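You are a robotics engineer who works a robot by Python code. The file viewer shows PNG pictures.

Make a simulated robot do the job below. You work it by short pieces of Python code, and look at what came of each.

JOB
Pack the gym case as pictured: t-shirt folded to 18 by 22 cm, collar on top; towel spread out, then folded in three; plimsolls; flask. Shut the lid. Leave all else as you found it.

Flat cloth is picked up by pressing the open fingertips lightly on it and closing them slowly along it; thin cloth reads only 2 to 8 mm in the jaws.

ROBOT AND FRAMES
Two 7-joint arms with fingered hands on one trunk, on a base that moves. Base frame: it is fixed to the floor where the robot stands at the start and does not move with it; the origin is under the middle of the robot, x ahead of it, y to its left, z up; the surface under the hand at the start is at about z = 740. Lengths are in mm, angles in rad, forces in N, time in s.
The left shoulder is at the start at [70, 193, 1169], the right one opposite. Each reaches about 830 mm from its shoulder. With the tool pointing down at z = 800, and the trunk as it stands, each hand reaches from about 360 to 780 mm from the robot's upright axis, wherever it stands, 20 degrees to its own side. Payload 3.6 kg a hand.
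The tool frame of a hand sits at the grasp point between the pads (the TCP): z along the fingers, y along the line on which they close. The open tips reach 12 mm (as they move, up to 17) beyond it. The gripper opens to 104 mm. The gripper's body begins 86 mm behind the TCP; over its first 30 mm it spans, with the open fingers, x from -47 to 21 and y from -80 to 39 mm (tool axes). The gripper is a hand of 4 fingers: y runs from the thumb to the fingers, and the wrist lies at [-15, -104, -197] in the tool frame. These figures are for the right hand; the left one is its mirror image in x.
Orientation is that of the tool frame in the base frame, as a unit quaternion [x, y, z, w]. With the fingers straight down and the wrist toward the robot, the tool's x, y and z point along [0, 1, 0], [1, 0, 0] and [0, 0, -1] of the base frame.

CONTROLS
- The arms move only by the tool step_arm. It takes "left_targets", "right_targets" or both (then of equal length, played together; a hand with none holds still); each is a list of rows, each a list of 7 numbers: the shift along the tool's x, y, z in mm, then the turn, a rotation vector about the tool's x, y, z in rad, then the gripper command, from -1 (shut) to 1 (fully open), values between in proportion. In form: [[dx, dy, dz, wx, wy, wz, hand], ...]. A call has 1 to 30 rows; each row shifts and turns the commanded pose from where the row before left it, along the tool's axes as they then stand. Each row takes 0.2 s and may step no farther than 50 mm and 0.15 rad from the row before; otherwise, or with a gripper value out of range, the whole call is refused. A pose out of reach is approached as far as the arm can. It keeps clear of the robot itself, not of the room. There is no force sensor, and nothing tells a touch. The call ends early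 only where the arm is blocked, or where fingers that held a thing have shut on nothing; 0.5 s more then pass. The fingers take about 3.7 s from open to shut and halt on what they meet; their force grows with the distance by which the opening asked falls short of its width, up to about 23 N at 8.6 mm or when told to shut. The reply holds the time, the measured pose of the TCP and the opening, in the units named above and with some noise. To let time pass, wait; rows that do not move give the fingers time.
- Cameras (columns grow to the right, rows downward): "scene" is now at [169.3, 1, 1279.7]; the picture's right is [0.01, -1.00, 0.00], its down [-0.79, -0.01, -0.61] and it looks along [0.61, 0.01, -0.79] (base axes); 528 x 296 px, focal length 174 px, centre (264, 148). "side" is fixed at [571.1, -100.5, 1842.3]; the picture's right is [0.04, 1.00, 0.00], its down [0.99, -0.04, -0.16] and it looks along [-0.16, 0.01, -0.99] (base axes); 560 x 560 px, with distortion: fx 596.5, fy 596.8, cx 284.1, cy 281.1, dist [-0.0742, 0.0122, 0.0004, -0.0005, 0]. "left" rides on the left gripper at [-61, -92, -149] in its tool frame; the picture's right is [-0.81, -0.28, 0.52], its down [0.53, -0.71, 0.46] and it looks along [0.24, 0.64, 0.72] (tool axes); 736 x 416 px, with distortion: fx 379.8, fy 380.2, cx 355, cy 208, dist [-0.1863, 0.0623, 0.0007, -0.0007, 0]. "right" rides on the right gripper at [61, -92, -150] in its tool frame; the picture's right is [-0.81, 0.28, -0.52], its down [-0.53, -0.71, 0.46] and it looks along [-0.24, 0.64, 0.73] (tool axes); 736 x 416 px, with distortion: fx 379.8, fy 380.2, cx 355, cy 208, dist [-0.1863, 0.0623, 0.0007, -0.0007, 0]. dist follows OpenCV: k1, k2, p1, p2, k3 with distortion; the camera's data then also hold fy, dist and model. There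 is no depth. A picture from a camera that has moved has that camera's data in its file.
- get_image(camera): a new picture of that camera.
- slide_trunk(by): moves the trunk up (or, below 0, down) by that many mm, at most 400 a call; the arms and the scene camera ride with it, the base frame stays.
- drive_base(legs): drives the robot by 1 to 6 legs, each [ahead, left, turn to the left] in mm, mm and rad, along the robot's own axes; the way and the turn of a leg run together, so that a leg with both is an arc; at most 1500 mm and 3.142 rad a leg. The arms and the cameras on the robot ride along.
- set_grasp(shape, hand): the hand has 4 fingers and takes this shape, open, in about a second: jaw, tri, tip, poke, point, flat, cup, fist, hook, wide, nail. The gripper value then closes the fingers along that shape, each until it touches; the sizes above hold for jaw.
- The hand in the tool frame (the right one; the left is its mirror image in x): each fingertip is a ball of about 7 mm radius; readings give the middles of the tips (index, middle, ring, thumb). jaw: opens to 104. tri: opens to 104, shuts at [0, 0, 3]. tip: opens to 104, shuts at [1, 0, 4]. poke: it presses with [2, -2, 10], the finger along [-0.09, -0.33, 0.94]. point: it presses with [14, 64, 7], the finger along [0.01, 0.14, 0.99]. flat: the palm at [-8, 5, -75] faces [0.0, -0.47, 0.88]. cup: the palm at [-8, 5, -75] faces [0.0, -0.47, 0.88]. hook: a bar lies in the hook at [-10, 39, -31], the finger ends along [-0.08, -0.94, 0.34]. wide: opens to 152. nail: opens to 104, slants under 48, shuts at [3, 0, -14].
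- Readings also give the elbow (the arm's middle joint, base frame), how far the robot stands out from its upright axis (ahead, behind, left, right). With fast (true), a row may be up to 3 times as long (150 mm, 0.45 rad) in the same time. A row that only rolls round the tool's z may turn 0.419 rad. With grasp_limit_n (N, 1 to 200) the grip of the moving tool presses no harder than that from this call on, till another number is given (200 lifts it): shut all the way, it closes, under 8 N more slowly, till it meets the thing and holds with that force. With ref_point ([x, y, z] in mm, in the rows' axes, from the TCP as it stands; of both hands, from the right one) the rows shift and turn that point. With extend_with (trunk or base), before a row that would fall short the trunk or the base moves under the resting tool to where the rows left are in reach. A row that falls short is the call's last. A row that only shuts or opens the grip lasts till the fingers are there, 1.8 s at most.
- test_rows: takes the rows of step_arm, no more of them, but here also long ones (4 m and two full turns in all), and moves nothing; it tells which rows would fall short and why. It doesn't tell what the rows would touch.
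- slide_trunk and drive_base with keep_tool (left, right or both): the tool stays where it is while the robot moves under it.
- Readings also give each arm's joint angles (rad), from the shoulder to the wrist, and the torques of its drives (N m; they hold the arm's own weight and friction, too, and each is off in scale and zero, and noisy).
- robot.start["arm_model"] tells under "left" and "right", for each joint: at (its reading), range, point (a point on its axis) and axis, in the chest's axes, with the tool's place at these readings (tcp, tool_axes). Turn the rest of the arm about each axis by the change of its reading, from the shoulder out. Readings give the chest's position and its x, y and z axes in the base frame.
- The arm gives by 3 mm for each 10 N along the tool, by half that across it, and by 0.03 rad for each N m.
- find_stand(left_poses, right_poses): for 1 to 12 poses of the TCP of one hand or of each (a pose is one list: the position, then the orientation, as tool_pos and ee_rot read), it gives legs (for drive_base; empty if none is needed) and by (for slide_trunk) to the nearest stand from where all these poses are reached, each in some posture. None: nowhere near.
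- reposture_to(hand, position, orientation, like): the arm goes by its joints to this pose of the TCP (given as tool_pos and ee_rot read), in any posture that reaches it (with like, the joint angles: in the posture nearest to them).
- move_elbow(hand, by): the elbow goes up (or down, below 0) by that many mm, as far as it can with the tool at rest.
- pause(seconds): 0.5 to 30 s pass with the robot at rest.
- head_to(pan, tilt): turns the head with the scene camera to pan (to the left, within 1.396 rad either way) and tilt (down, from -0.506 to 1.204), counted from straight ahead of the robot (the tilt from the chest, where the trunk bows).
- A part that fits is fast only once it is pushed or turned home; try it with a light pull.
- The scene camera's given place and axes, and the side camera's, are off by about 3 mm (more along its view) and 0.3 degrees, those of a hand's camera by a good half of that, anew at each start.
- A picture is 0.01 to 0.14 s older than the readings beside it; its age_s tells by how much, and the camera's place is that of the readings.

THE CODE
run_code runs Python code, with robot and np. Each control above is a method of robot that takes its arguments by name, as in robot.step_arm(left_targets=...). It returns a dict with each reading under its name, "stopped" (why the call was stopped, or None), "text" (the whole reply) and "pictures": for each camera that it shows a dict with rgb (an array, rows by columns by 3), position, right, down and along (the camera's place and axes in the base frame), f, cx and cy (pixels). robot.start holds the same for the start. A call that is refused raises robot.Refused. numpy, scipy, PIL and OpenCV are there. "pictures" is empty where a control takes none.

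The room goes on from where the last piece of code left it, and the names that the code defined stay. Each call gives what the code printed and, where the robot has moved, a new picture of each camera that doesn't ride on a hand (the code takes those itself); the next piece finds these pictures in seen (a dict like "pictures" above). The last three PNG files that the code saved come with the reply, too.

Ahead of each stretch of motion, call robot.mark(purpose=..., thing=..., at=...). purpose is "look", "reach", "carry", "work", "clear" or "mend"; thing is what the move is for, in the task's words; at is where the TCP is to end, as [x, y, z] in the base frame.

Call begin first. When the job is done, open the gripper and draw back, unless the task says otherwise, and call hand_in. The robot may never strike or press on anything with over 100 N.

Request:
begin()

```text
The code runs in /workdir/runs/start0.
time: 0.0
left_tool_pos: [574.0, 142.1, 1102.3]
left_ee_rot: [0.707, 0.707, -0.001, -0.001]
left_grip_width: 103.7
left_shape: jaw
left_fingertips: [[-6.4, 57.4, 3.2], [11.0, 58.3, 4.0], [27.1, 59.2, -0.4], [0.4, -59.7, 2.1]]
left_joint angles: [1.981, 0.681, -1.031, 1.785, 1.045, -1.707, 0.916]
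left_joint torques: [15.17, 2.83, 7.59, -0.37, -0.68, 0.31, 0.0]
left_elbow: [329.0, 370.0, 1163.0]
right_tool_pos: [453.5, -315.9, 1186.1]
right_ee_rot: [0.707, 0.707, 0.0, 0.0]
right_grip_width: 103.7
right_shape: jaw
right_fingertips: [[6.4, 58.0, 3.0], [-10.5, 58.8, 3.8], [-28.1, 57.9, 0.6], [-0.2, -58.8, 1.9]]
right_joint angles: [0.483, 2.059, 0.426, 1.981, 1.833, -1.171, 0.614]
right_joint torques: [7.01, 10.05, 5.43, -3.57, -0.3, 0.63, 0.02]
right_elbow: [98.0, -462.0, 1326.0]
trunk travel left (down, up): [-402.0, 134.0]
robot x, y, heading: [-1.8, 0.9, -0.0]
stands out: [650.0, 260.0, 450.0, 540.0]
chest position: [52.5, 0.0, 1178.3]
chest axes: [[0.8823, 0.0, -0.4707], [0.0, 1.0, 0.0], [0.4707, 0.0, 0.8823]]
head pan, tilt: [0.012, 0.913]
at 0 s; pictures: scene, side
```

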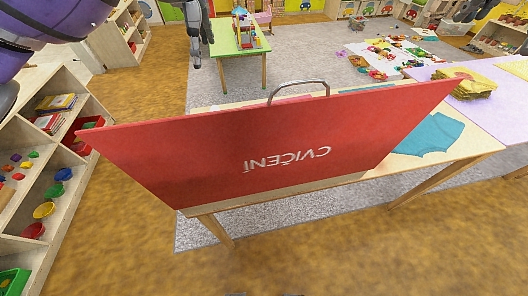

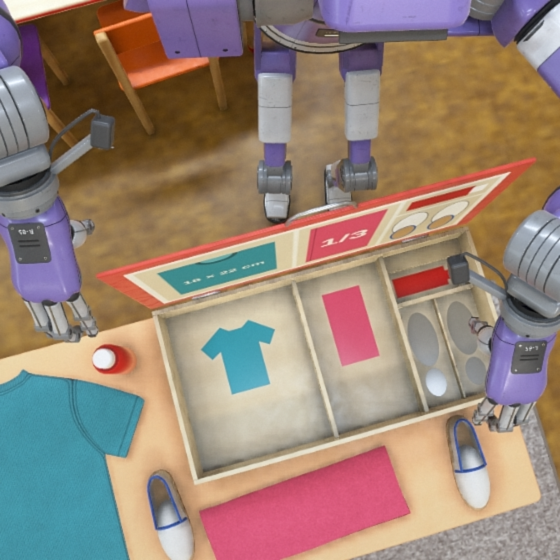

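```python
import numpy as np, cv2, json
from PIL import Image
print(robot.start.keys())
for k,v in robot.start.items():
    if k not in ('pictures','text'): print(k, v)
P=robot.start['pictures']
for c in P:
    print(c,{k:v for k,v in P[c].items() if k!='rgb'})
def save(p,name,scale=2,crop=None):
    im=p['rgb'] if isinstance(p,dict) else p
    if crop: im=im[crop[1]:crop[3],crop[0]:crop[2]]
    im=cv2.resize(np.ascontiguousarray(im),None,fx=scale,fy=scale,interpolation=cv2.INTER_CUBIC)
    Image.fromarray(im).save(name)
save(P['side'],'side0.png',2)
l=robot.get_image(camera='left'); r=robot.get_image(camera='right')
print(l.keys())
save(l['pictures']['left'],'l0.png',1.5); save(r['pictures']['right'],'r0.png',1.5)
```

```text
dict_keys(['stopped', 'text', 'time', 'left_tool_pos', 'left_ee_rot', 'left_grip_width', 'left_shape', 'left_fingertips', 'left_joint angles', 'left_joint torques', 'left_elbow', 'right_tool_pos', 'right_ee_rot', 'right_grip_width', 'right_shape', 'right_fingertips', 'right_joint angles', 'right_joint torques', 'right_elbow', 'trunk travel left (down, up)', 'robot x, y, heading', 'stands out', 'chest position', 'chest axes', 'head pan, tilt', 'pictures', 'arm_model'])
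stopped None
time 0.0
left_tool_pos [574.0, 142.1, 1102.3]
left_ee_rot [0.707, 0.707, -0.001, -0.001]
left_grip_width 103.7
left_shape jaw
left_fingertips [[-6.4, 57.4, 3.2], [11.0, 58.3, 4.0], [27.1, 59.2, -0.4], [0.4, -59.7, 2.1]]
left_joint angles [1.981, 0.681, -1.031, 1.785, 1.045, -1.707, 0.916]
left_joint torques [15.17, 2.83, 7.59, -0.37, -0.68, 0.31, 0.0]
left_elbow [329.0, 370.0, 1163.0]
right_tool_pos [453.5, -315.9, 1186.1]
right_ee_rot [0.707, 0.707, 0.0, 0.0]
right_grip_width 103.7
right_shape jaw
right_fingertips [[6.4, 58.0, 3.0], [-10.5, 58.8, 3.8], [-28.1, 57.9, 0.6], [-0.2, -58.8, 1.9]]
right_joint angles [0.483, 2.059, 0.426, 1.981, 1.833, -1.171, 0.614]
right_joint torques [7.01, 10.05, 5.43, -3.57, -0.3, 0.63, 0.02]
right_elbow [98.0, -462.0, 1326.0]
trunk travel left (down, up) [-402.0, 134.0]
robot x, y, heading [-1.8, 0.9, -0.0]
stands out [650.0, 260.0, 450.0, 540.0]
chest position [52.5, 0.0, 1178.3]
chest axes [[0.8823, 0.0, -0.4707], [0.0, 1.0, 0.0], [0.4707, 0.0, 0.8823]]
head pan, tilt [0.012, 0.913]
arm_model {'left': {'at': [1.9806, 0.68138, -1.03236, 1.78617, 1.04493, -1.70641, 0.91543], 'range': [[-1.15192, 2.96706], [-0.40143, 2.56563], [-2.56563, 2.56563], [0.03491, 2.51327], [-2.86234, 2.86234], [-2.00713, 2.00713], [-3.00197, 3.00197]], 'point': [[20.0, 124.6, 0.0], [20.0, 192.6, 0.0], [86.7, 251.6, 29.0], [250.8, 369.7, 116.6], [285.1, 311.0, 185.3], [311.1, 157.1, 303.5], [360.9, 157.1, 280.3]], 'axis': [[0.0, -1.0, 0.0], [-0.3984, 0.0, 0.9172], [-0.7124, -0.6298, -0.3095], [0.6383, -0.3984, -0.6587], [-0.1326, 0.786, -0.6038], [-0.3354, -0.6088, -0.7189], [-0.9062, 0.0, 0.4228]], 'slides': [False, False, False, False, False, False, False], 'tcp': [495.9, 142.1, 178.4], 'tool_axes': [[0.0003, 1.0, 0.0007], [0.883, -0.0006, 0.4693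], [0.4693, 0.0004, -0.883]]}, 'right': {'at': [0.48363, 2.05931, 0.42638, 1.98147, 1.83207, -1.17094, 0.61401], 'range': [[-1.15192, 2.96706], [-0.40143, 2.56563], [-2.56563, 2.56563], [0.03491, 2.51327], [-2.86234, 2.86234], [-2.00713, 2.00713], [-3.00197, 3.00197]], 'point': [[20.0, -124.6, 0.0], [20.0, -192.6, 0.0], [-0.4, -275.3, 38.9], [-29.5, -462.5, 151.4], [33.8, -434.9, 219.0], [165.2, -331.0, 320.6], [215.0, -331.0, 297.4]], 'axis': [[0.0, -1.0, 0.0], [-0.8853, 0.0, -0.4649], [-0.2182, -0.883, 0.4155], [-0.7399, 0.4273, 0.5195], [0.6705, 0.5305, 0.5187], [0.2432, -0.8177, 0.5218], [0.9066, 0.0004, -0.422]], 'slides': [False, False, False, False, False, False, False], 'tcp': [350.1, -315.9, 195.6], 'tool_axes': [[-0.0001, 1.0, 0.0007], [0.8826, -0.0002, 0.4701], [0.4701, 0.0007, -0.8826]]}}
scene {'position': array([1.6930e+02, 1.0000e+00, 1.2797e+03]), 'right': array([ 0.0127, -0.9999,  0.    ]), 'down': array([-0.7916, -0.0101, -0.611 ]), 'along': array([ 0.6109,  0.0078, -0.7917]), 'f': 174.5, 'cx': 264.0, 'cy': 148.0, 'age_s': 0.037}
right {'position': array([ 362. , -254.4, 1335.2]), 'right': array([ 0.2744, -0.811 ,  0.5167]), 'down': array([-0.7143, -0.5316, -0.4552]), 'along': array([ 0.6438, -0.2441, -0.7252]), 'f': 379.8, 'cx': 355.0, 'cy': 208.0, 'fy': 380.2, 'dist': array([-0.1863,  0.0623,  0.0007, -0.0007,  0.    ]), 'model': 'radial', 'age_s': 0.038}
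left {'position': array([ 482.4,   80.9, 1252.2]), 'right': array([-0.2773, -0.8097, -0.5173]), 'down': array([-0.7132,  0.5342, -0.454 ]), 'along': array([ 0.6439,  0.243 , -0.7256]), 'f': 379.8, 'cx': 355.0, 'cy': 208.0, 'fy': 380.2, 'dist': array([-0.1863,  0.0623,  0.0007, -0.0007,  0.    ]), 'model': 'radial', 'age_s': 0.03}
side {'position': array([ 571.1, -100.5, 1842.3]), 'right': array([0.0406, 0.9992, 0.    ]), 'down': array([ 0.9869, -0.0401, -0.1563]), 'along': array([-0.1562,  0.0063, -0.9877]), 'f': 596.5, 'cx': 284.1, 'cy': 281.1, 'fy': 596.8, 'dist': array([-0.0742,  0.0122,  0.0004, -0.0005,  0.    ]), 'model': 'radial', 'age_s': 0.07}
dict_keys(['stopped', 'text', 'taken', 'pictures'])
at 0 s; pictures: side0.png, l0.png, r0.png
```

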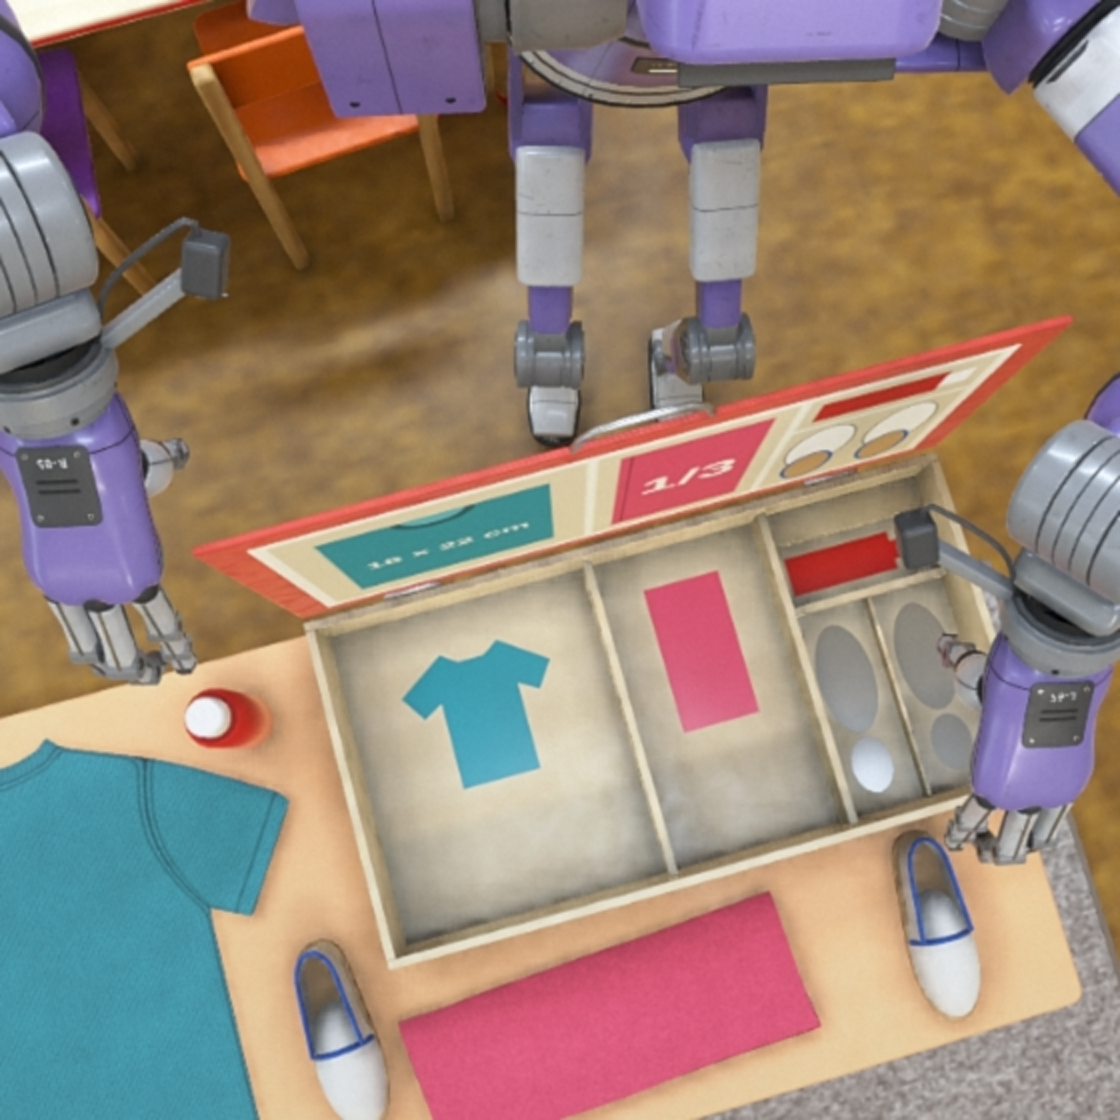

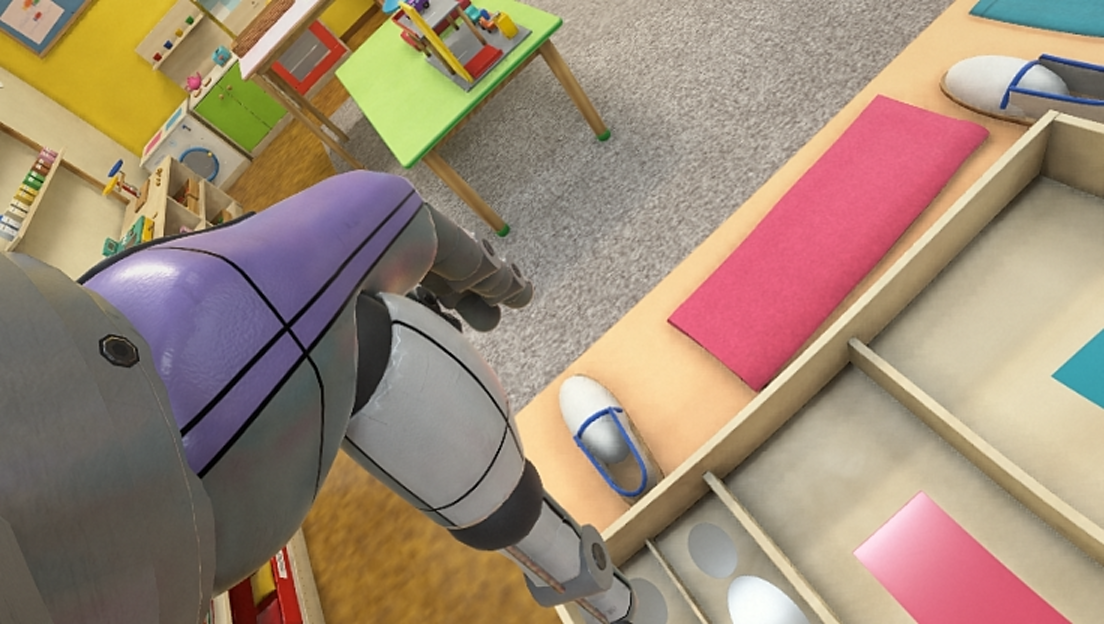

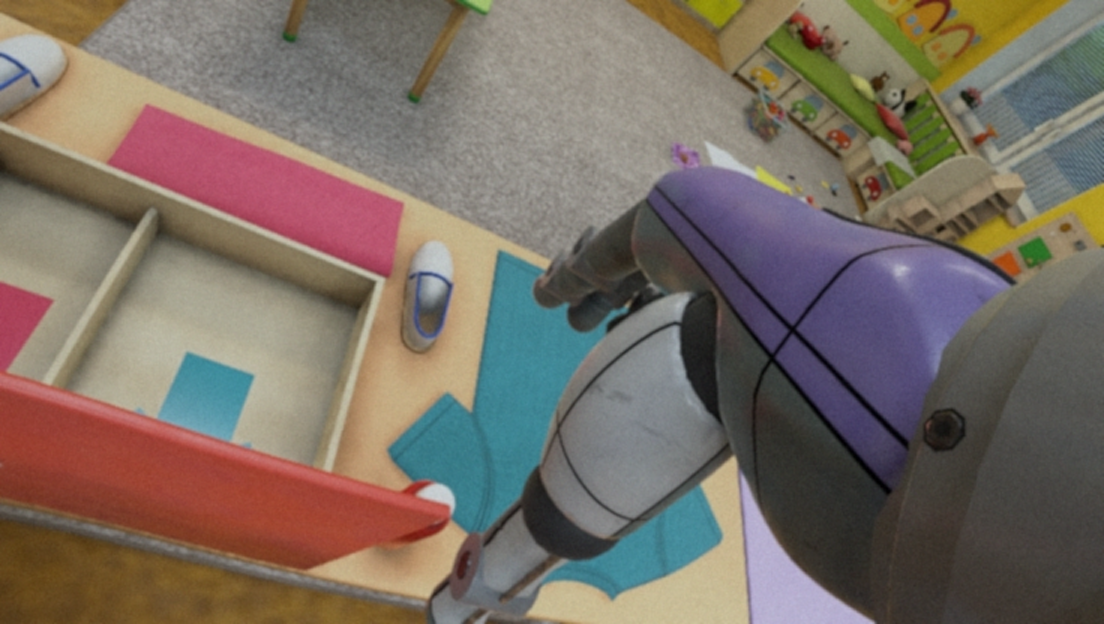

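```python
def KD(p):
    K=np.array([[p['f'],0,p['cx']],[0,p.get('fy',p['f']),p['cy']],[0,0,1.]])
    d=np.array(p.get('dist',np.zeros(5)),float)
    return K,d
def Rm(p): return np.array([p['right'],p['down'],p['along']],float)
def ray(p,uv):
    K,d=KD(p)
    n=cv2.undistortPointsIter(np.array([[uv]],float),K,d,None,None,(3,100,1e-9))[0,0]
    v=Rm(p).T@np.array([n[0],n[1],1.]); return v/np.linalg.norm(v)
def bp(p,uv,z):
    v=ray(p,uv); o=np.array(p['position'],float); return o+v*(z-o[2])/v[2]
def proj(p,X):
    K,d=KD(p); X=np.atleast_2d(np.array(X,float))
    c=(X-np.array(p['position']))@Rm(p).T
    return cv2.projectPoints(c,np.zeros(3),np.zeros(3),K,d)[0][:,0,:]
def tri(*obs):
    A=np.zeros((3,3));b=np.zeros(3)
    for p,uv in obs:
        v=ray(p,uv);M=np.eye(3)-np.outer(v,v);A+=M;b+=M@np.array(p['position'])
    X=np.linalg.solve(A,b)
    return X,[np.round(proj(p,X)[0]-uv,1) for p,uv in obs]
np.set_printoptions(precision=1,suppress=True)
S0=P['side'];L0=l['pictures']['left'];R0=r['pictures']['right'];C0=P['scene']
def s2(u,v,k=2): return ((u+.5)/k-.5,(v+.5)/k-.5)
print('towel c1',tri((S0,s2(770,892)),(L0,s2(757,392,1.5)),(R0,s2(108,162,1.5))))
print('towel c2',tri((S0,s2(820,1025)),(L0,s2(668,321,1.5)),(R0,s2(146,104,1.5))))
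print('towel c3',tri((S0,s2(400,1023)),(L0,s2(989,130,1.5)),(R0,s2(392,276,1.5))))
print('towel c4',tri((L0,s2(879,95,1.5)),(R0,s2(404,203,1.5))))
print('case corner',tri((S0,s2(390,967)),(L0,s2(1052,111,1.5)),(R0,s2(386,279,1.5))))
print('sleeve',tri((S0,s2(289,798)),(R0,s2(388,451,1.5))))
print('sleeve2',tri((S0,s2(251,914)),(R0,s2(448,392,1.5))))
print('lid top corner',tri((S0,s2(195,552)),(R0,s2(450,510,1.5)),(C0,(463,78))))
print('lid top corner L',tri((S0,s2(1070,318)),(C0,(75,133))))
print('flask top',tri((S0,s2(207,716)),(R0,s2(435,498,1.5))))
for n,uv in dict(tabFL=(1082,1000),tabF=(660,1120),tabB=(0,720),tabB2=(300,638),tabL=(1040,855)).items(): print(n,bp(S0,s2(*uv),740))
save(C0,'c0.png',3)
```

```text
towel c1 (array([700.6,  73.3, 766. ]), [array([ 0.8, -0.7]), array([-1.9, -7.4]), array([-4.2,  3.8])])
towel c2 (array([820.5, 114.4, 746. ]), [array([ 0.8, -0.9]), array([-0.9, -1.7]), array([0.2, 1.3])])
towel c3 (array([ 803.9, -259.6,  745.7]), [array([ 0. , -0.3]), array([-0.9, -1. ]), array([-0.4,  0.7])])
towel c4 (array([ 916.1, -218.9,  750.9]), [array([-0.6, -1.1]), array([-0.7,  0.8])])
case corner (array([ 743.6, -255.8,  814.9]), [array([ 0.6, -0.3]), array([-0.9, -1.5]), array([-0.2,  1.1])])
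sleeve (array([ 603.4, -356.4,  740.9]), [array([ 0.4, -0.1]), array([0.4, 0.1])])
sleeve2 (array([ 705.4, -390.9,  742.9]), [array([ 0.8, -0.1]), array([0.8, 0.3])])
lid top corner (array([ 440.6, -324.7, 1121.7]), [array([ 0.9, -0.4]), array([ 2.3, -1.2]), array([0.2, 0.4])])
lid top corner L (array([ 311. ,  232.9, 1122.3]), [array([ 0.2, -0.2]), array([ 0.5, -0. ])])
flask top (array([ 531.8, -389.4,  875.9]), [array([ 1.6, -0.1]), array([1.8, 0.7])])
tabFL [815.4 354.3 740. ]
tabF [898.4 -32.9 740. ]
tabB [ 523.4 -629.1  740. ]
tabB2 [ 457.4 -345.9  740. ]
tabL [684.6 326.5 740. ]
at 0 s; pictures: c0.png
```

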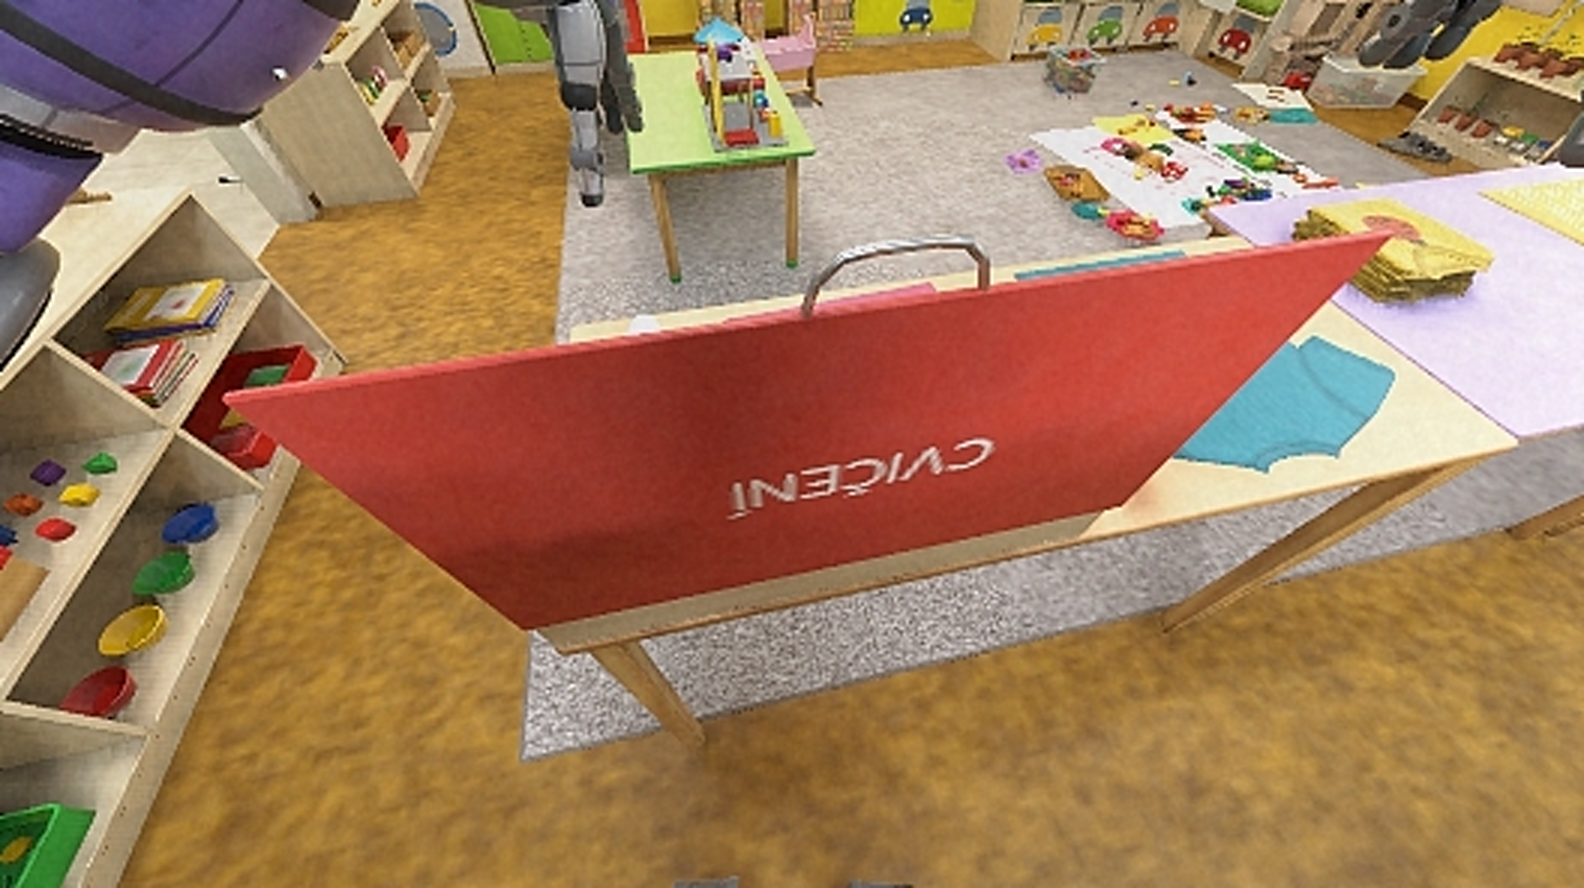

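```python
def ortho(p,z,xr,yr,s,Rot=None,org=None,grid=100,lab=True):
    # picture: up = +x, left = +y (in frame org,Rot)
    xs=np.arange(xr[1],xr[0],-s); ys=np.arange(yr[1],yr[0],-s)
    Y,X=np.meshgrid(ys,xs); W=np.stack([X,Y,np.full_like(X,z,dtype=float)],-1).reshape(-1,3).astype(float)
    if Rot is not None: W=W@Rot.T+org
    c=(W-np.array(p['position']))@Rm(p).T
    K,d=KD(p); a=c[:,0]/c[:,2];b=c[:,1]/c[:,2];r2=a*a+b*b
    f=1+d[0]*r2+d[1]*r2*r2
    u=K[0,0]*(a*f+2*d[2]*a*b+d[3]*(r2+2*a*a))+K[0,2]; v=K[1,1]*(b*f+d[2]*(r2+2*b*b)+2*d[3]*a*b)+K[1,2]
    u[c[:,2]<=0]=-10
    im=cv2.remap(np.ascontiguousarray(p['rgb']),u.reshape(X.shape).astype('f4'),v.reshape(X.shape).astype('f4'),cv2.INTER_CUBIC)
    if grid:
        ov=im.copy()
        for x in np.arange(np.ceil(xr[0]/grid)*grid,xr[1],grid):
            r_=int(round((xr[1]-x)/s)); cv2.line(ov,(0,r_),(im.shape[1],r_),(0,0,0),1)
        for y in np.arange(np.ceil(yr[0]/grid)*grid,yr[1],grid):
            c_=int(round((yr[1]-y)/s)); cv2.line(ov,(c_,0),(c_,im.shape[0]),(0,0,0),1)
        im=cv2.addWeighted(im,.7,ov,.3,0)
        for x in np.arange(np.ceil(xr[0]/grid)*grid,xr[1],grid):
            r_=int(round((xr[1]-x)/s)); cv2.putText(im,str(int(x)),(2,r_-2),0,.42,(255,255,0),1,cv2.LINE_AA)
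        for y in np.arange(np.ceil(yr[0]/grid)*grid,yr[1],grid):
            c_=int(round((yr[1]-y)/s)); cv2.putText(im,str(int(y)),(c_+2,12),0,.42,(255,255,0),1,cv2.LINE_AA)
    return im
Image.fromarray(ortho(C0,0,(-500,3500),(-2500,2000),4,grid=500)).save('floor.png')
s3=lambda u,v:s2(u,v,3)
for n,uv in dict(shelfc=(348,362),shelf2=(130,885),greenleg1=(675,280),greenleg2=(793,266),tleg=(700,745),tleg2=(1168,630),shelfB=(413,198),shelfB2=(325,207),door=(280,225)).items(): print(n,bp(C0,s3(*uv),0))
for n,uv in dict(tBL=(558,650),tBR=(1518,440),tFL=(572,327),tFR=(1240,236),purple=(1205,207)).items(): print(n,bp(C0,s3(*uv),740))
print('green', tri((C0,s3(631,170)),(L0,s2(408,166,1.5))), tri((C0,s3(812,150)),(L0,s2(563,20,1.5))))
print(bp(L0,s2(503,232,1.5),0),bp(L0,s2(605,137,1.5),0))
```

```text
shelfc [1505.7 1583.7    0. ]
shelf2 [ 100.2 1241.9    0. ]
greenleg1 [2001.   505.9    0. ]
greenleg2 [2105.1   25.7    0. ]
tleg [343.  202.3   0. ]
tleg2 [ 601.4 -903.3    0. ]
shelfB [2648.2 1878.     0. ]
shelfB2 [2558.4 2257.7    0. ]
door [2396.8 2373.9    0. ]
tBL [323.8 238.  740. ]
tBR [ 606.1 -944.6  740. ]
tFL [816.3 357.7 740. ]
tFR [1093.3 -828.6  740. ]
purple [1199.3 -812.4  740. ]
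green (array([1765.4,  496.7,  545.8]), [array([ 0.8, -0.1]), array([-1.3,  1.3])]) (array([1778.3,  -34.5,  599.7]), [array([ 0.1, -0.1]), array([-0.1,  0.3])])
[1981.2  495.4    0. ] [2084.9   23.6    0. ]
at 0 s; pictures: floor.png
```

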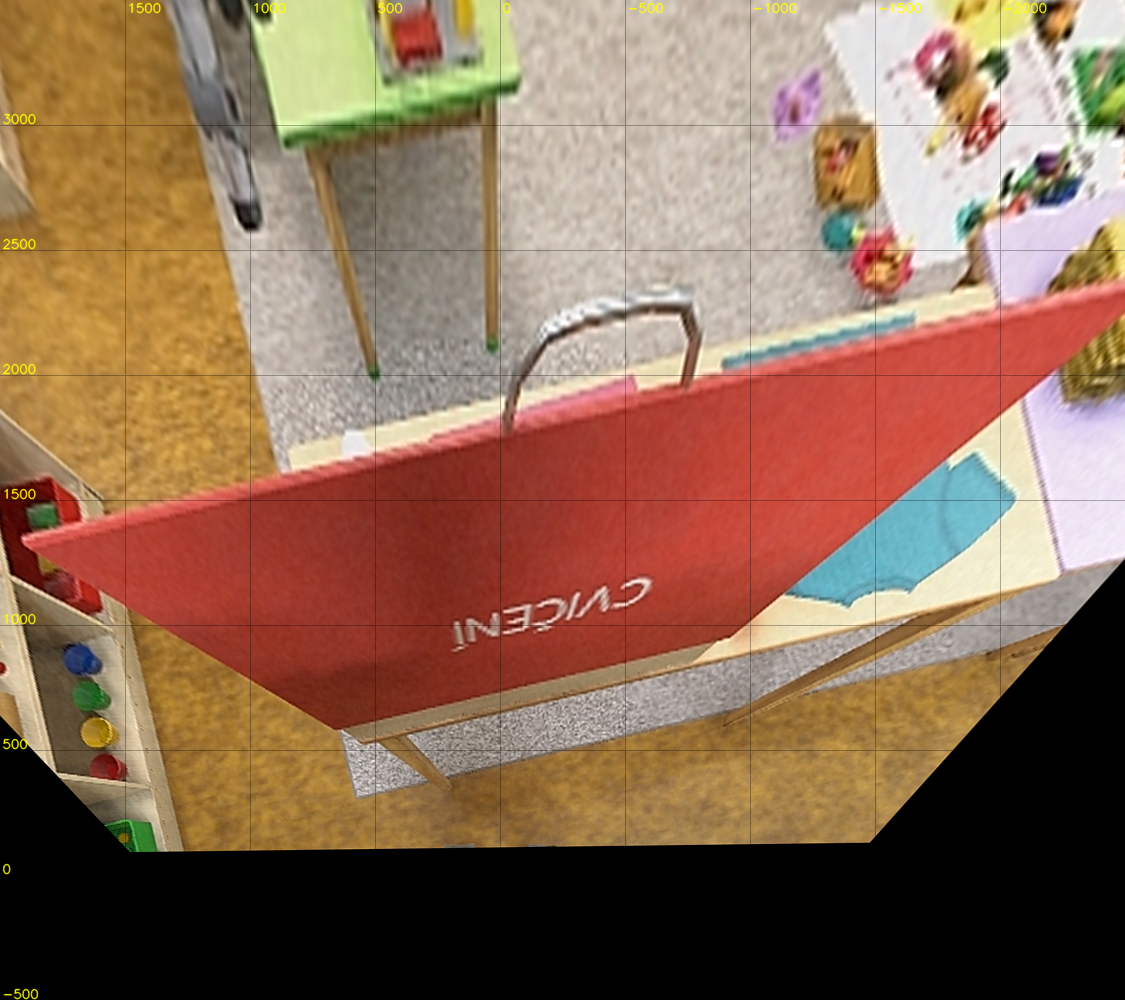

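```python
from scipy.spatial.transform import Rotation as Ro, Slerp
# Work frame W: aligned with the table, as seen by someone standing at its FRONT: X toward the hinge (away), Y to that person's left.
th=np.radians(13.5+180)
RW=Ro.from_euler('z',th).as_matrix()
OW=np.array([816.,357.,0.])   # front corner at the case's end
toW=lambda X:(np.array(X,float)-OW)@RW
toB=lambda X:np.array(X,float)@RW.T+OW
print('handle',tri((C0,s3(895,243)),(S0,s2(643,413))))
for n,X in dict(tBL=[323.8,238,740],tBR=[606,-944.6,740],tFR=[1093,-828.6,740],purple=[1199,-812,740],shelf=[1505.7,1583.7,0],shelf2=[100,1242,0],g1=[1981,495,0],g2=[2085,24,0],robot=[-2,1,0],lidR=[440.6,-324.7,1122],lidL=[311,233,1122],flask=[531.8,-389.4,876]).items(): print(n,toW(X))
v=ray(C0,s3(192,192)); o=C0['position']; t=np.hypot(1505.7-o[0],1583.7-o[1])/np.hypot(v[0],v[1]); print('shelf top',o+t*v)
Image.fromarray(ortho(S0,0,(-900,1500),(-1200,1200),3,grid=200)).save('floor.png')
Image.fromarray(ortho(S0,742,(-100,700),(-100,1100),1,RW,OW)).save('tab.png')
# lid picture rectified
def planeview(p,o,ex,ey,w,h,s=.5):
    a,b=np.meshgrid(np.arange(0,w,s),np.arange(0,h,s))
    X=o+a[...,None]*ex+b[...,None]*ey
    uv=proj(p,X.reshape(-1,3)).reshape(a.shape+(2,)).astype('f4')
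    return cv2.remap(np.ascontiguousarray(p['rgb']),uv[...,0],uv[...,1],cv2.INTER_CUBIC)
A=np.array([440.6,-324.7,1122]);B=np.array([311,233,1122.]);H=bp(S0,s2(312,618),818)
print(toW(H))
ex=(B-A)/np.linalg.norm(B-A);ey=(H-A);ey-=ex*(ey@ex);print(np.linalg.norm(ey));ey/=np.linalg.norm(ey)
Image.fromarray(planeview(S0,A,ex,ey,575,310)).save('lid.png')
```

```text
handle (array([ 374.7,  -44.1, 1154.8]), [array([3.2, 0.4]), array([3.4, 0.5])])
tBL [506.4   0.8 740. ]
tBR [ 508.1 1216.6  740. ]
tFR [   7.4 1217.5  740. ]
purple [ -99.5 1226.1  740. ]
shelf [ -957.  -1031.8     0. ]
shelf2 [  489.6 -1027.7     0. ]
g1 [-1165.    137.8     0. ]
g2 [-1156.2   620.      0. ]
robot [878.5 155.2   0. ]
lidR [ 524.2  575.2 1122. ]
lidL [ 520.     2.7 1122. ]
flask [450.6 659.4 876. ]
shelf top [1504.8 1584.4  602.4]
[514.9 570.5 818. ]
304.1390550491561
at 0 s; pictures: floor.png, tab.png, lid.png
```

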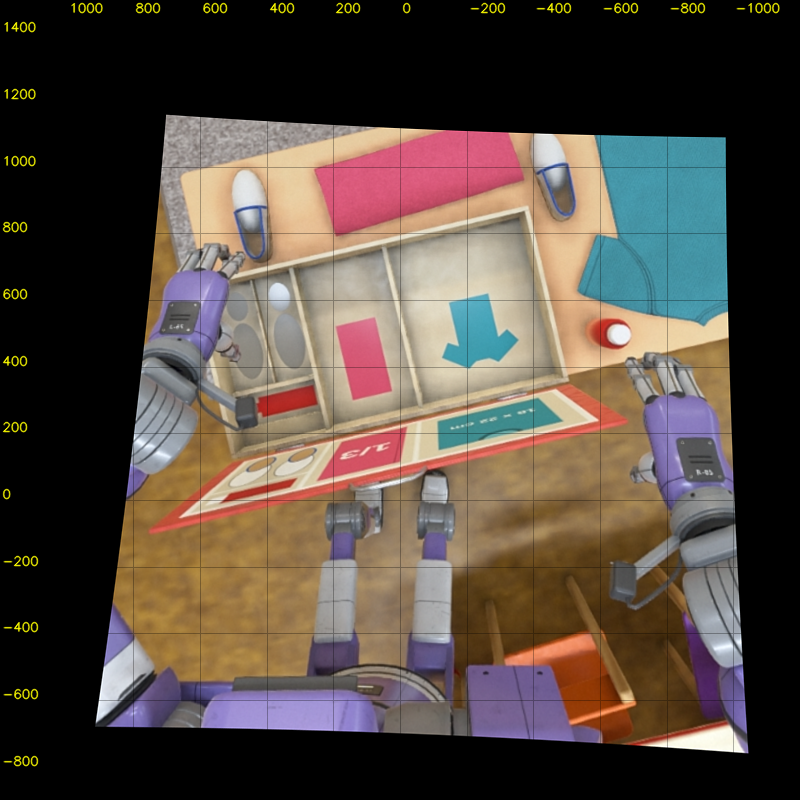

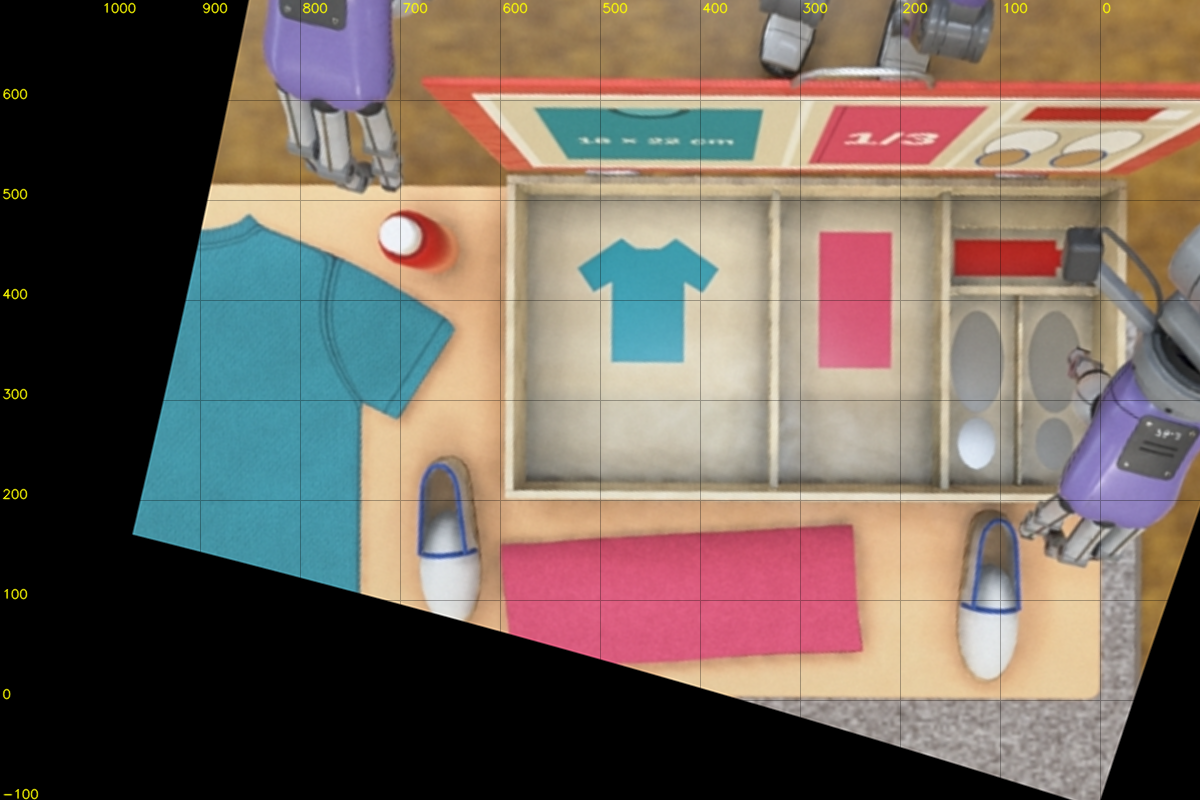

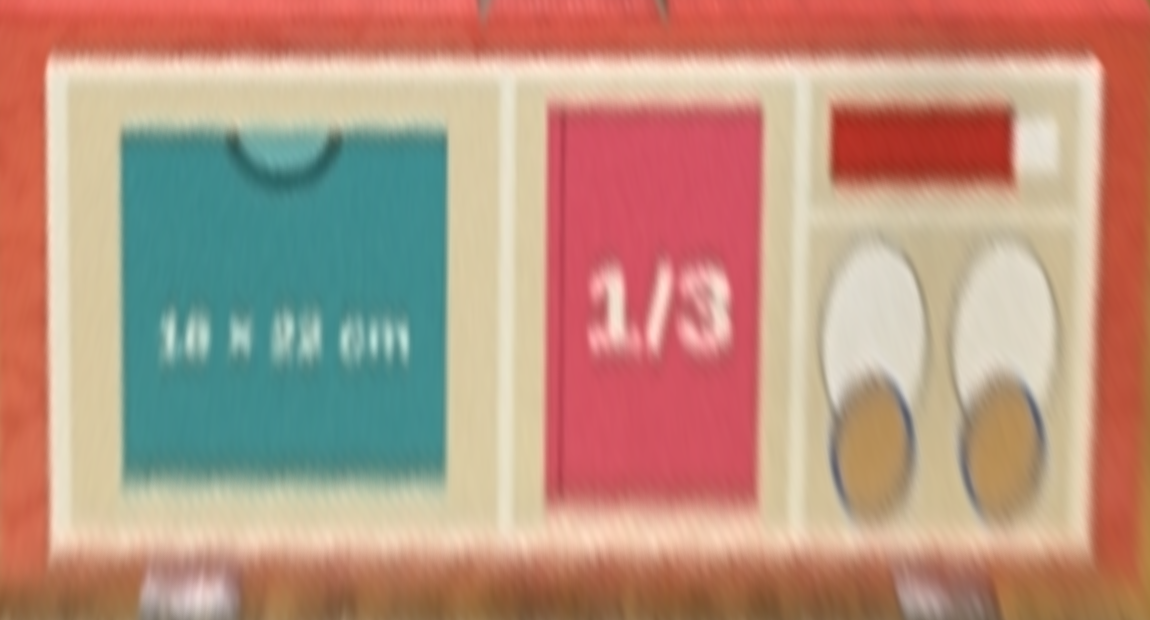

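```python
ST={'r':robot.start}
CMD={}
def meas(h,r=None):
    r=r or ST['r']
    return toW(r[h+'_tool_pos']), RW.T@Ro.from_quat(r[h+'_ee_rot']).as_matrix()
def sync(h=None):
    for k in ([h] if h else ['left','right']):
        p,R=meas(k); CMD[k]=[p,R,CMD.get(k,[0,0,1.])[2]]
sync()
def basepose():
    x,y,hd=ST['r']['robot x, y, heading']; p=toW([x,y,0]); return p[0],p[1],(hd-th+np.pi)%(2*np.pi)-np.pi
def rep(r=None):
    r=r or ST['r']
    print('t',r['time'],'stopped:',r['stopped'])
    for h in ('left','right'):
        p,R=meas(h,r); print(h,p,'cmd-meas',CMD[h][0]-p,'rot err %.3f'%Ro.from_matrix(R.T@CMD[h][1]).magnitude(),'w',r[h+'_grip_width'],'elbow',toW(r[h+'_elbow']))
def keep(r):
    ST['r']=r; return r
def mkrows(h,poses):
    p0,R0_,_=CMD[h]; rows=[]
    for p,R,g in poses:
        rows.append([*map(float,R0_.T@(np.array(p)-p0)),*map(float,Ro.from_matrix(R0_.T@R).as_rotvec()),float(np.clip(g,-1,1))]); p0,R0_=np.array(p,float),R
    return rows
def path(h,wps,v=42,w=0.13,n=None,start=None,ease=True,smooth=True):
    """smooth path through waypoints (p,R,g); None keeps the former value"""
    cur=list(start or CMD[h]); K=[cur]
    for q in wps:
        cur=[np.array(q[0],float) if q[0] is not None else cur[0], q[1] if len(q)>1 and q[1] is not None else cur[1], q[2] if len(q)>2 and q[2] is not None else cur[2]]; K.append(cur)
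    Pp=np.array([k[0] for k in K]); Rs=Ro.from_matrix(np.array([k[1] for k in K])); G=np.array([k[2] for k in K])
    c=np.array([max(np.linalg.norm(Pp[i+1]-Pp[i])/v,(Rs[i].inv()*Rs[i+1]).magnitude()/w,1e-2) for i in range(len(K)-1)])
    T=np.r_[0,np.cumsum(c)]
    from scipy.interpolate import PchipInterpolator,interp1d
    f=PchipInterpolator(T,Pp) if smooth and len(K)>2 else interp1d(T,Pp,axis=0)
    sl=Slerp(T,Rs)
    N=n or int(np.ceil(T[-1]+(1 if ease else 0)))
    while True:
        wt=np.ones(N)
        if ease and N>=3: wt[0]=wt[-1]=.55
        t=np.clip(np.cumsum(wt)/wt.sum()*T[-1],0,T[-1])
        ps=f(t); rs=sl(t)
        dp=np.linalg.norm(np.diff(np.vstack([Pp[0],ps]),axis=0),axis=1).max()
        ra=Ro.concatenate([Rs[0],rs]); dr=(ra[:-1].inv()*ra[1:]).magnitude().max()
        if n or (dp<49.5 and dr<.148): break
        N+=1
    return [(ps[i],rs[i].as_matrix(),float(np.interp(t[i],T,G))) for i in range(N)]
def both(wl,wr,**k):
    n=max(len(path('left',wl,**k)),len(path('right',wr,**k)))
    return dict(left=path('left',wl,n=n,**k),right=path('right',wr,n=n,**k))
def run(left=None,right=None,quiet=False,**kw):
    D={h:list(x) for h,x in (('left',left),('right',right)) if x}
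    n=max(len(x) for x in D.values())
    for h in D: D[h]+= [D[h][-1]]*(n-len(D[h]))
    for i in range(0,n,30):
        r=keep(robot.step_arm(**{h+'_targets':mkrows(h,D[h][i:i+30]) for h in D},**kw))
        for h in D: CMD[h]=list(D[h][i:i+30][-1])
        if r['stopped']:
            print(r['text']); break
    if not quiet: rep()
    return r
def test(left=None,right=None):
    D={h:list(x) for h,x in (('left',left),('right',right)) if x}
    n=max(len(x) for x in D.values())
    for h in D:
        D[h]+= [D[h][-1]]*(n-len(D[h]))
        if n>30: D[h]=[D[h][int(round(i))] for i in np.linspace(0,n-1,30)]
    r=robot.test_rows(**{h+'_targets':mkrows(h,D[h]) for h in D}); print(r['text']); return r
def mark(purpose,thing,at): robot.mark(purpose=purpose,thing=thing,at=[float(x) for x in toB(at)])
def legs_to(poses):
    x,y,hd=basepose(); out=[]
    for X,Y,Hd in poses:
        Hd=np.radians(Hd); t=(Hd-hd+np.pi)%(2*np.pi)-np.pi
        d=np.array([[np.cos(hd),np.sin(hd)],[-np.sin(hd),np.cos(hd)]])@np.array([X-x,Y-y])
        V=np.eye(2) if abs(t)<1e-6 else np.array([[np.sin(t),np.cos(t)-1],[1-np.cos(t),np.sin(t)]])/t
        a=np.linalg.solve(V,d); out.append([float(a[0]),float(a[1]),float(t)]); x,y,hd=X,Y,Hd
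    return out
def drive(poses,**kw):
    r=keep(robot.drive_base(legs=legs_to(poses),**kw)); sync(); b=basepose(); print('base',round(b[0],1),round(b[1],1),round(np.degrees(b[2]),2),r['stopped']); return r
def img(c):
    p=dict(robot.get_image(camera=c)['pictures'][c]); return p
def pW(p):
    q=dict(p); q['position']=toW(p['position'])
    for k in ('right','down','along'): q[k]=np.array(p[k])@RW
    return q
def cam(c): return pW(img(c))
S0w,L0w,R0w,C0w=map(pW,(S0,L0,R0,C0))
D=both([(toW([480,210,1215]),)],[(toW([460,-240,1225]),)])
test(**D)
print(legs_to([(880,-120,160),(500,-490,90)]))
```

```text
every row is in reach
left fingertips at the last pose, as now bent (base frame): [[538.0, 204.0, 1212.0], [539.0, 221.0, 1211.0], [540.0, 237.0, 1215.0], [421.0, 210.0, 1213.0]]
right fingertips at the last pose, as now bent (base frame): [[518.0, -234.0, 1222.0], [519.0, -251.0, 1221.0], [519.0, -268.0, 1225.0], [401.0, -240.0, 1223.0]]
[[-80.99336915143995, 263.32767058453356, -0.11344640137963191], [-90.66141924335496, 557.5344076150718, -1.2217304763960306]]
at 0 s; pictures: scene, side
```

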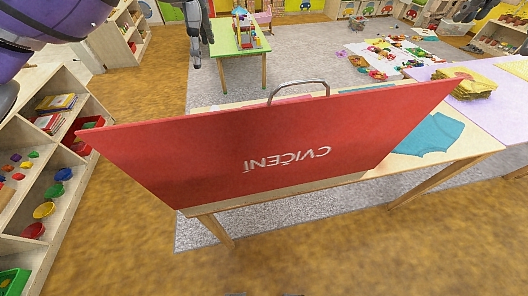

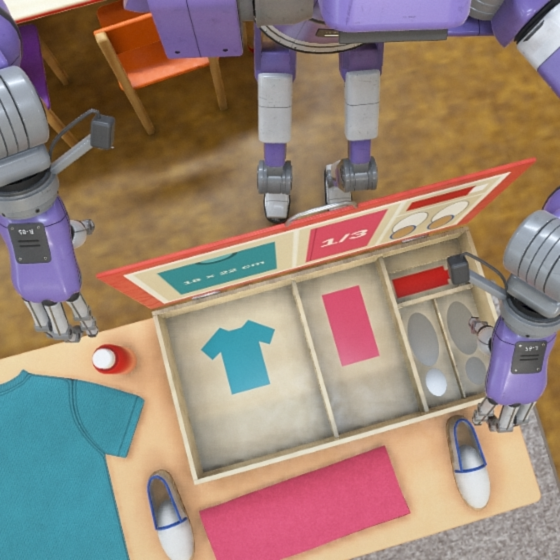

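```python
mark('reach','t-shirt (walk round to the open side of the case)',[150,900,1215])
run(**D)
r=drive([(880,-120,160),(500,-490,90)]); print(r['text'])
```

```text
t 1.5 stopped: None
left [ 361.5   63.5 1214.6] cmd-meas [-0.5  1.   0.4] rot err 0.002 w 103.7 elbow [ 521.7 -200.3 1241. ]
right [ 485.8  497.  1224.8] cmd-meas [-0.2  0.4  0.2] rot err 0.000 w 103.7 elbow [ 858.9  587.7 1385. ]
base 482.3 -486.8 87.89 None
time: 9.3
left_tool_pos: [532.7, 285.1, 1214.8]
left_ee_rot: [0.995, 0.098, 0.001, -0.001]
left_grip_width: 103.7
left_shape: jaw
left_fingertips: [[-6.4, 57.4, 3.2], [11.0, 58.3, 4.0], [27.1, 59.2, -0.4], [0.4, -59.7, 2.1]]
left_joint angles: [2.351, 0.939, -1.084, 1.923, 1.44, -1.826, 0.916]
left_joint torques: [10.93, 1.67, 6.79, -1.39, -0.77, 0.39, -0.05]
left_elbow: [704.0, 541.0, 1242.0]
right_tool_pos: [87.8, 216.9, 1225.1]
right_ee_rot: [0.995, 0.098, 0.0, 0.0]
right_grip_width: 103.7
right_shape: jaw
right_fingertips: [[6.4, 58.0, 3.0], [-10.5, 58.8, 3.8], [-28.1, 57.9, 0.6], [-0.2, -58.8, 1.9]]
right_joint angles: [0.382, 2.295, 0.583, 1.948, 1.97, -1.127, 0.749]
right_joint torques: [7.64, 7.85, 4.32, -4.9, -0.39, 0.53, 0.04]
right_elbow: [-152.0, 518.0, 1385.0]
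trunk travel left (down, up): [-403.0, 133.0]
robot x, y, heading: [233.4, 717.8, -1.372]
stands out: [560.0, 260.0, 500.0, 490.0]
chest position: [243.2, 663.2, 1179.0]
chest axes: [[0.1721, -0.8659, -0.4696], [0.9807, 0.1953, -0.0007], [0.0924, -0.4604, 0.8829]]
head pan, tilt: [0.012, 0.913]
cut short: leg 2
at 9 s; pictures: scene, side
```

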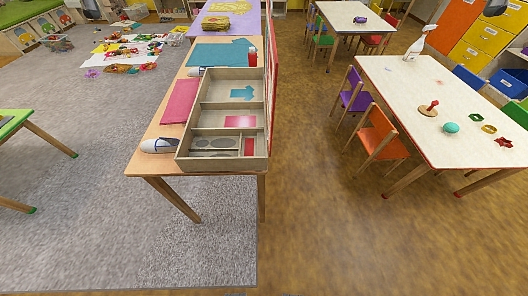

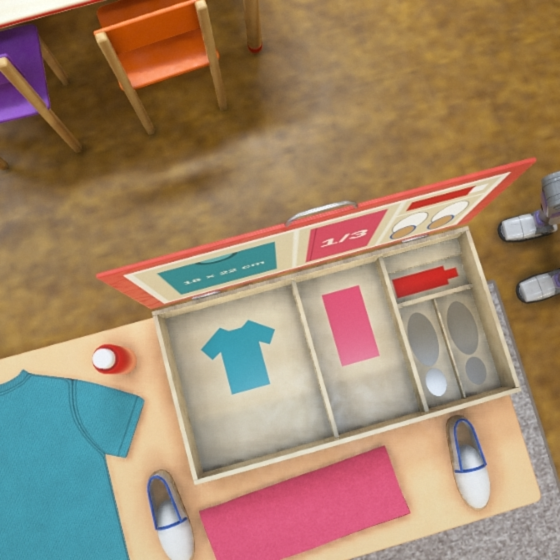

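```python
S1=pW(seen['side']); C1=pW(seen['scene'])
r=drive([(20,-480,88),(-460,20,2),(-330,890,0)]); print(r['text'])
C2=cam('scene'); save(C2,'c2.png',3)
Image.fromarray(ortho(C2,742,(-100,700),(200,1400),1)).save('tab.png')
```

```text
base -390.3 899.9 2.92 None
time: 28.4
left_tool_pos: [1003.7, -765.8, 1214.9]
left_ee_rot: [0.802, -0.598, 0.001, 0.0]
left_grip_width: 103.7
left_shape: jaw
left_fingertips: [[-6.4, 57.4, 3.2], [11.0, 58.3, 4.0], [27.1, 59.2, -0.4], [0.4, -59.7, 2.1]]
left_joint angles: [2.351, 0.939, -1.084, 1.923, 1.44, -1.826, 0.916]
left_joint torques: [11.45, 1.18, 6.44, -1.88, -0.68, 0.26, 0.01]
left_elbow: [1275.0, -914.0, 1241.0]
right_tool_pos: [894.5, -329.1, 1224.8]
right_ee_rot: [0.802, -0.598, 0.0, 0.0]
right_grip_width: 103.7
right_shape: jaw
right_fingertips: [[6.4, 58.0, 3.0], [-10.5, 58.8, 3.8], [-28.1, 57.9, 0.6], [-0.2, -58.8, 1.9]]
right_joint angles: [0.382, 2.297, 0.583, 1.948, 1.97, -1.127, 0.749]
right_joint torques: [7.97, 6.88, 4.42, -4.52, -0.37, 0.58, 0.01]
right_elbow: [1172.0, -63.0, 1385.0]
trunk travel left (down, up): [-403.0, 133.0]
robot x, y, heading: [1405.6, -426.9, -2.855]
stands out: [560.0, 260.0, 500.0, 500.0]
chest position: [1353.3, -442.5, 1179.0]
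chest axes: [[-0.846, -0.2522, -0.4698], [0.2855, -0.9584, 0.0003], [-0.4503, -0.1339, 0.8828]]
head pan, tilt: [0.012, 0.913]
cut short: leg 2
at 28 s; pictures: scene, side, c2.png, tab.png
```

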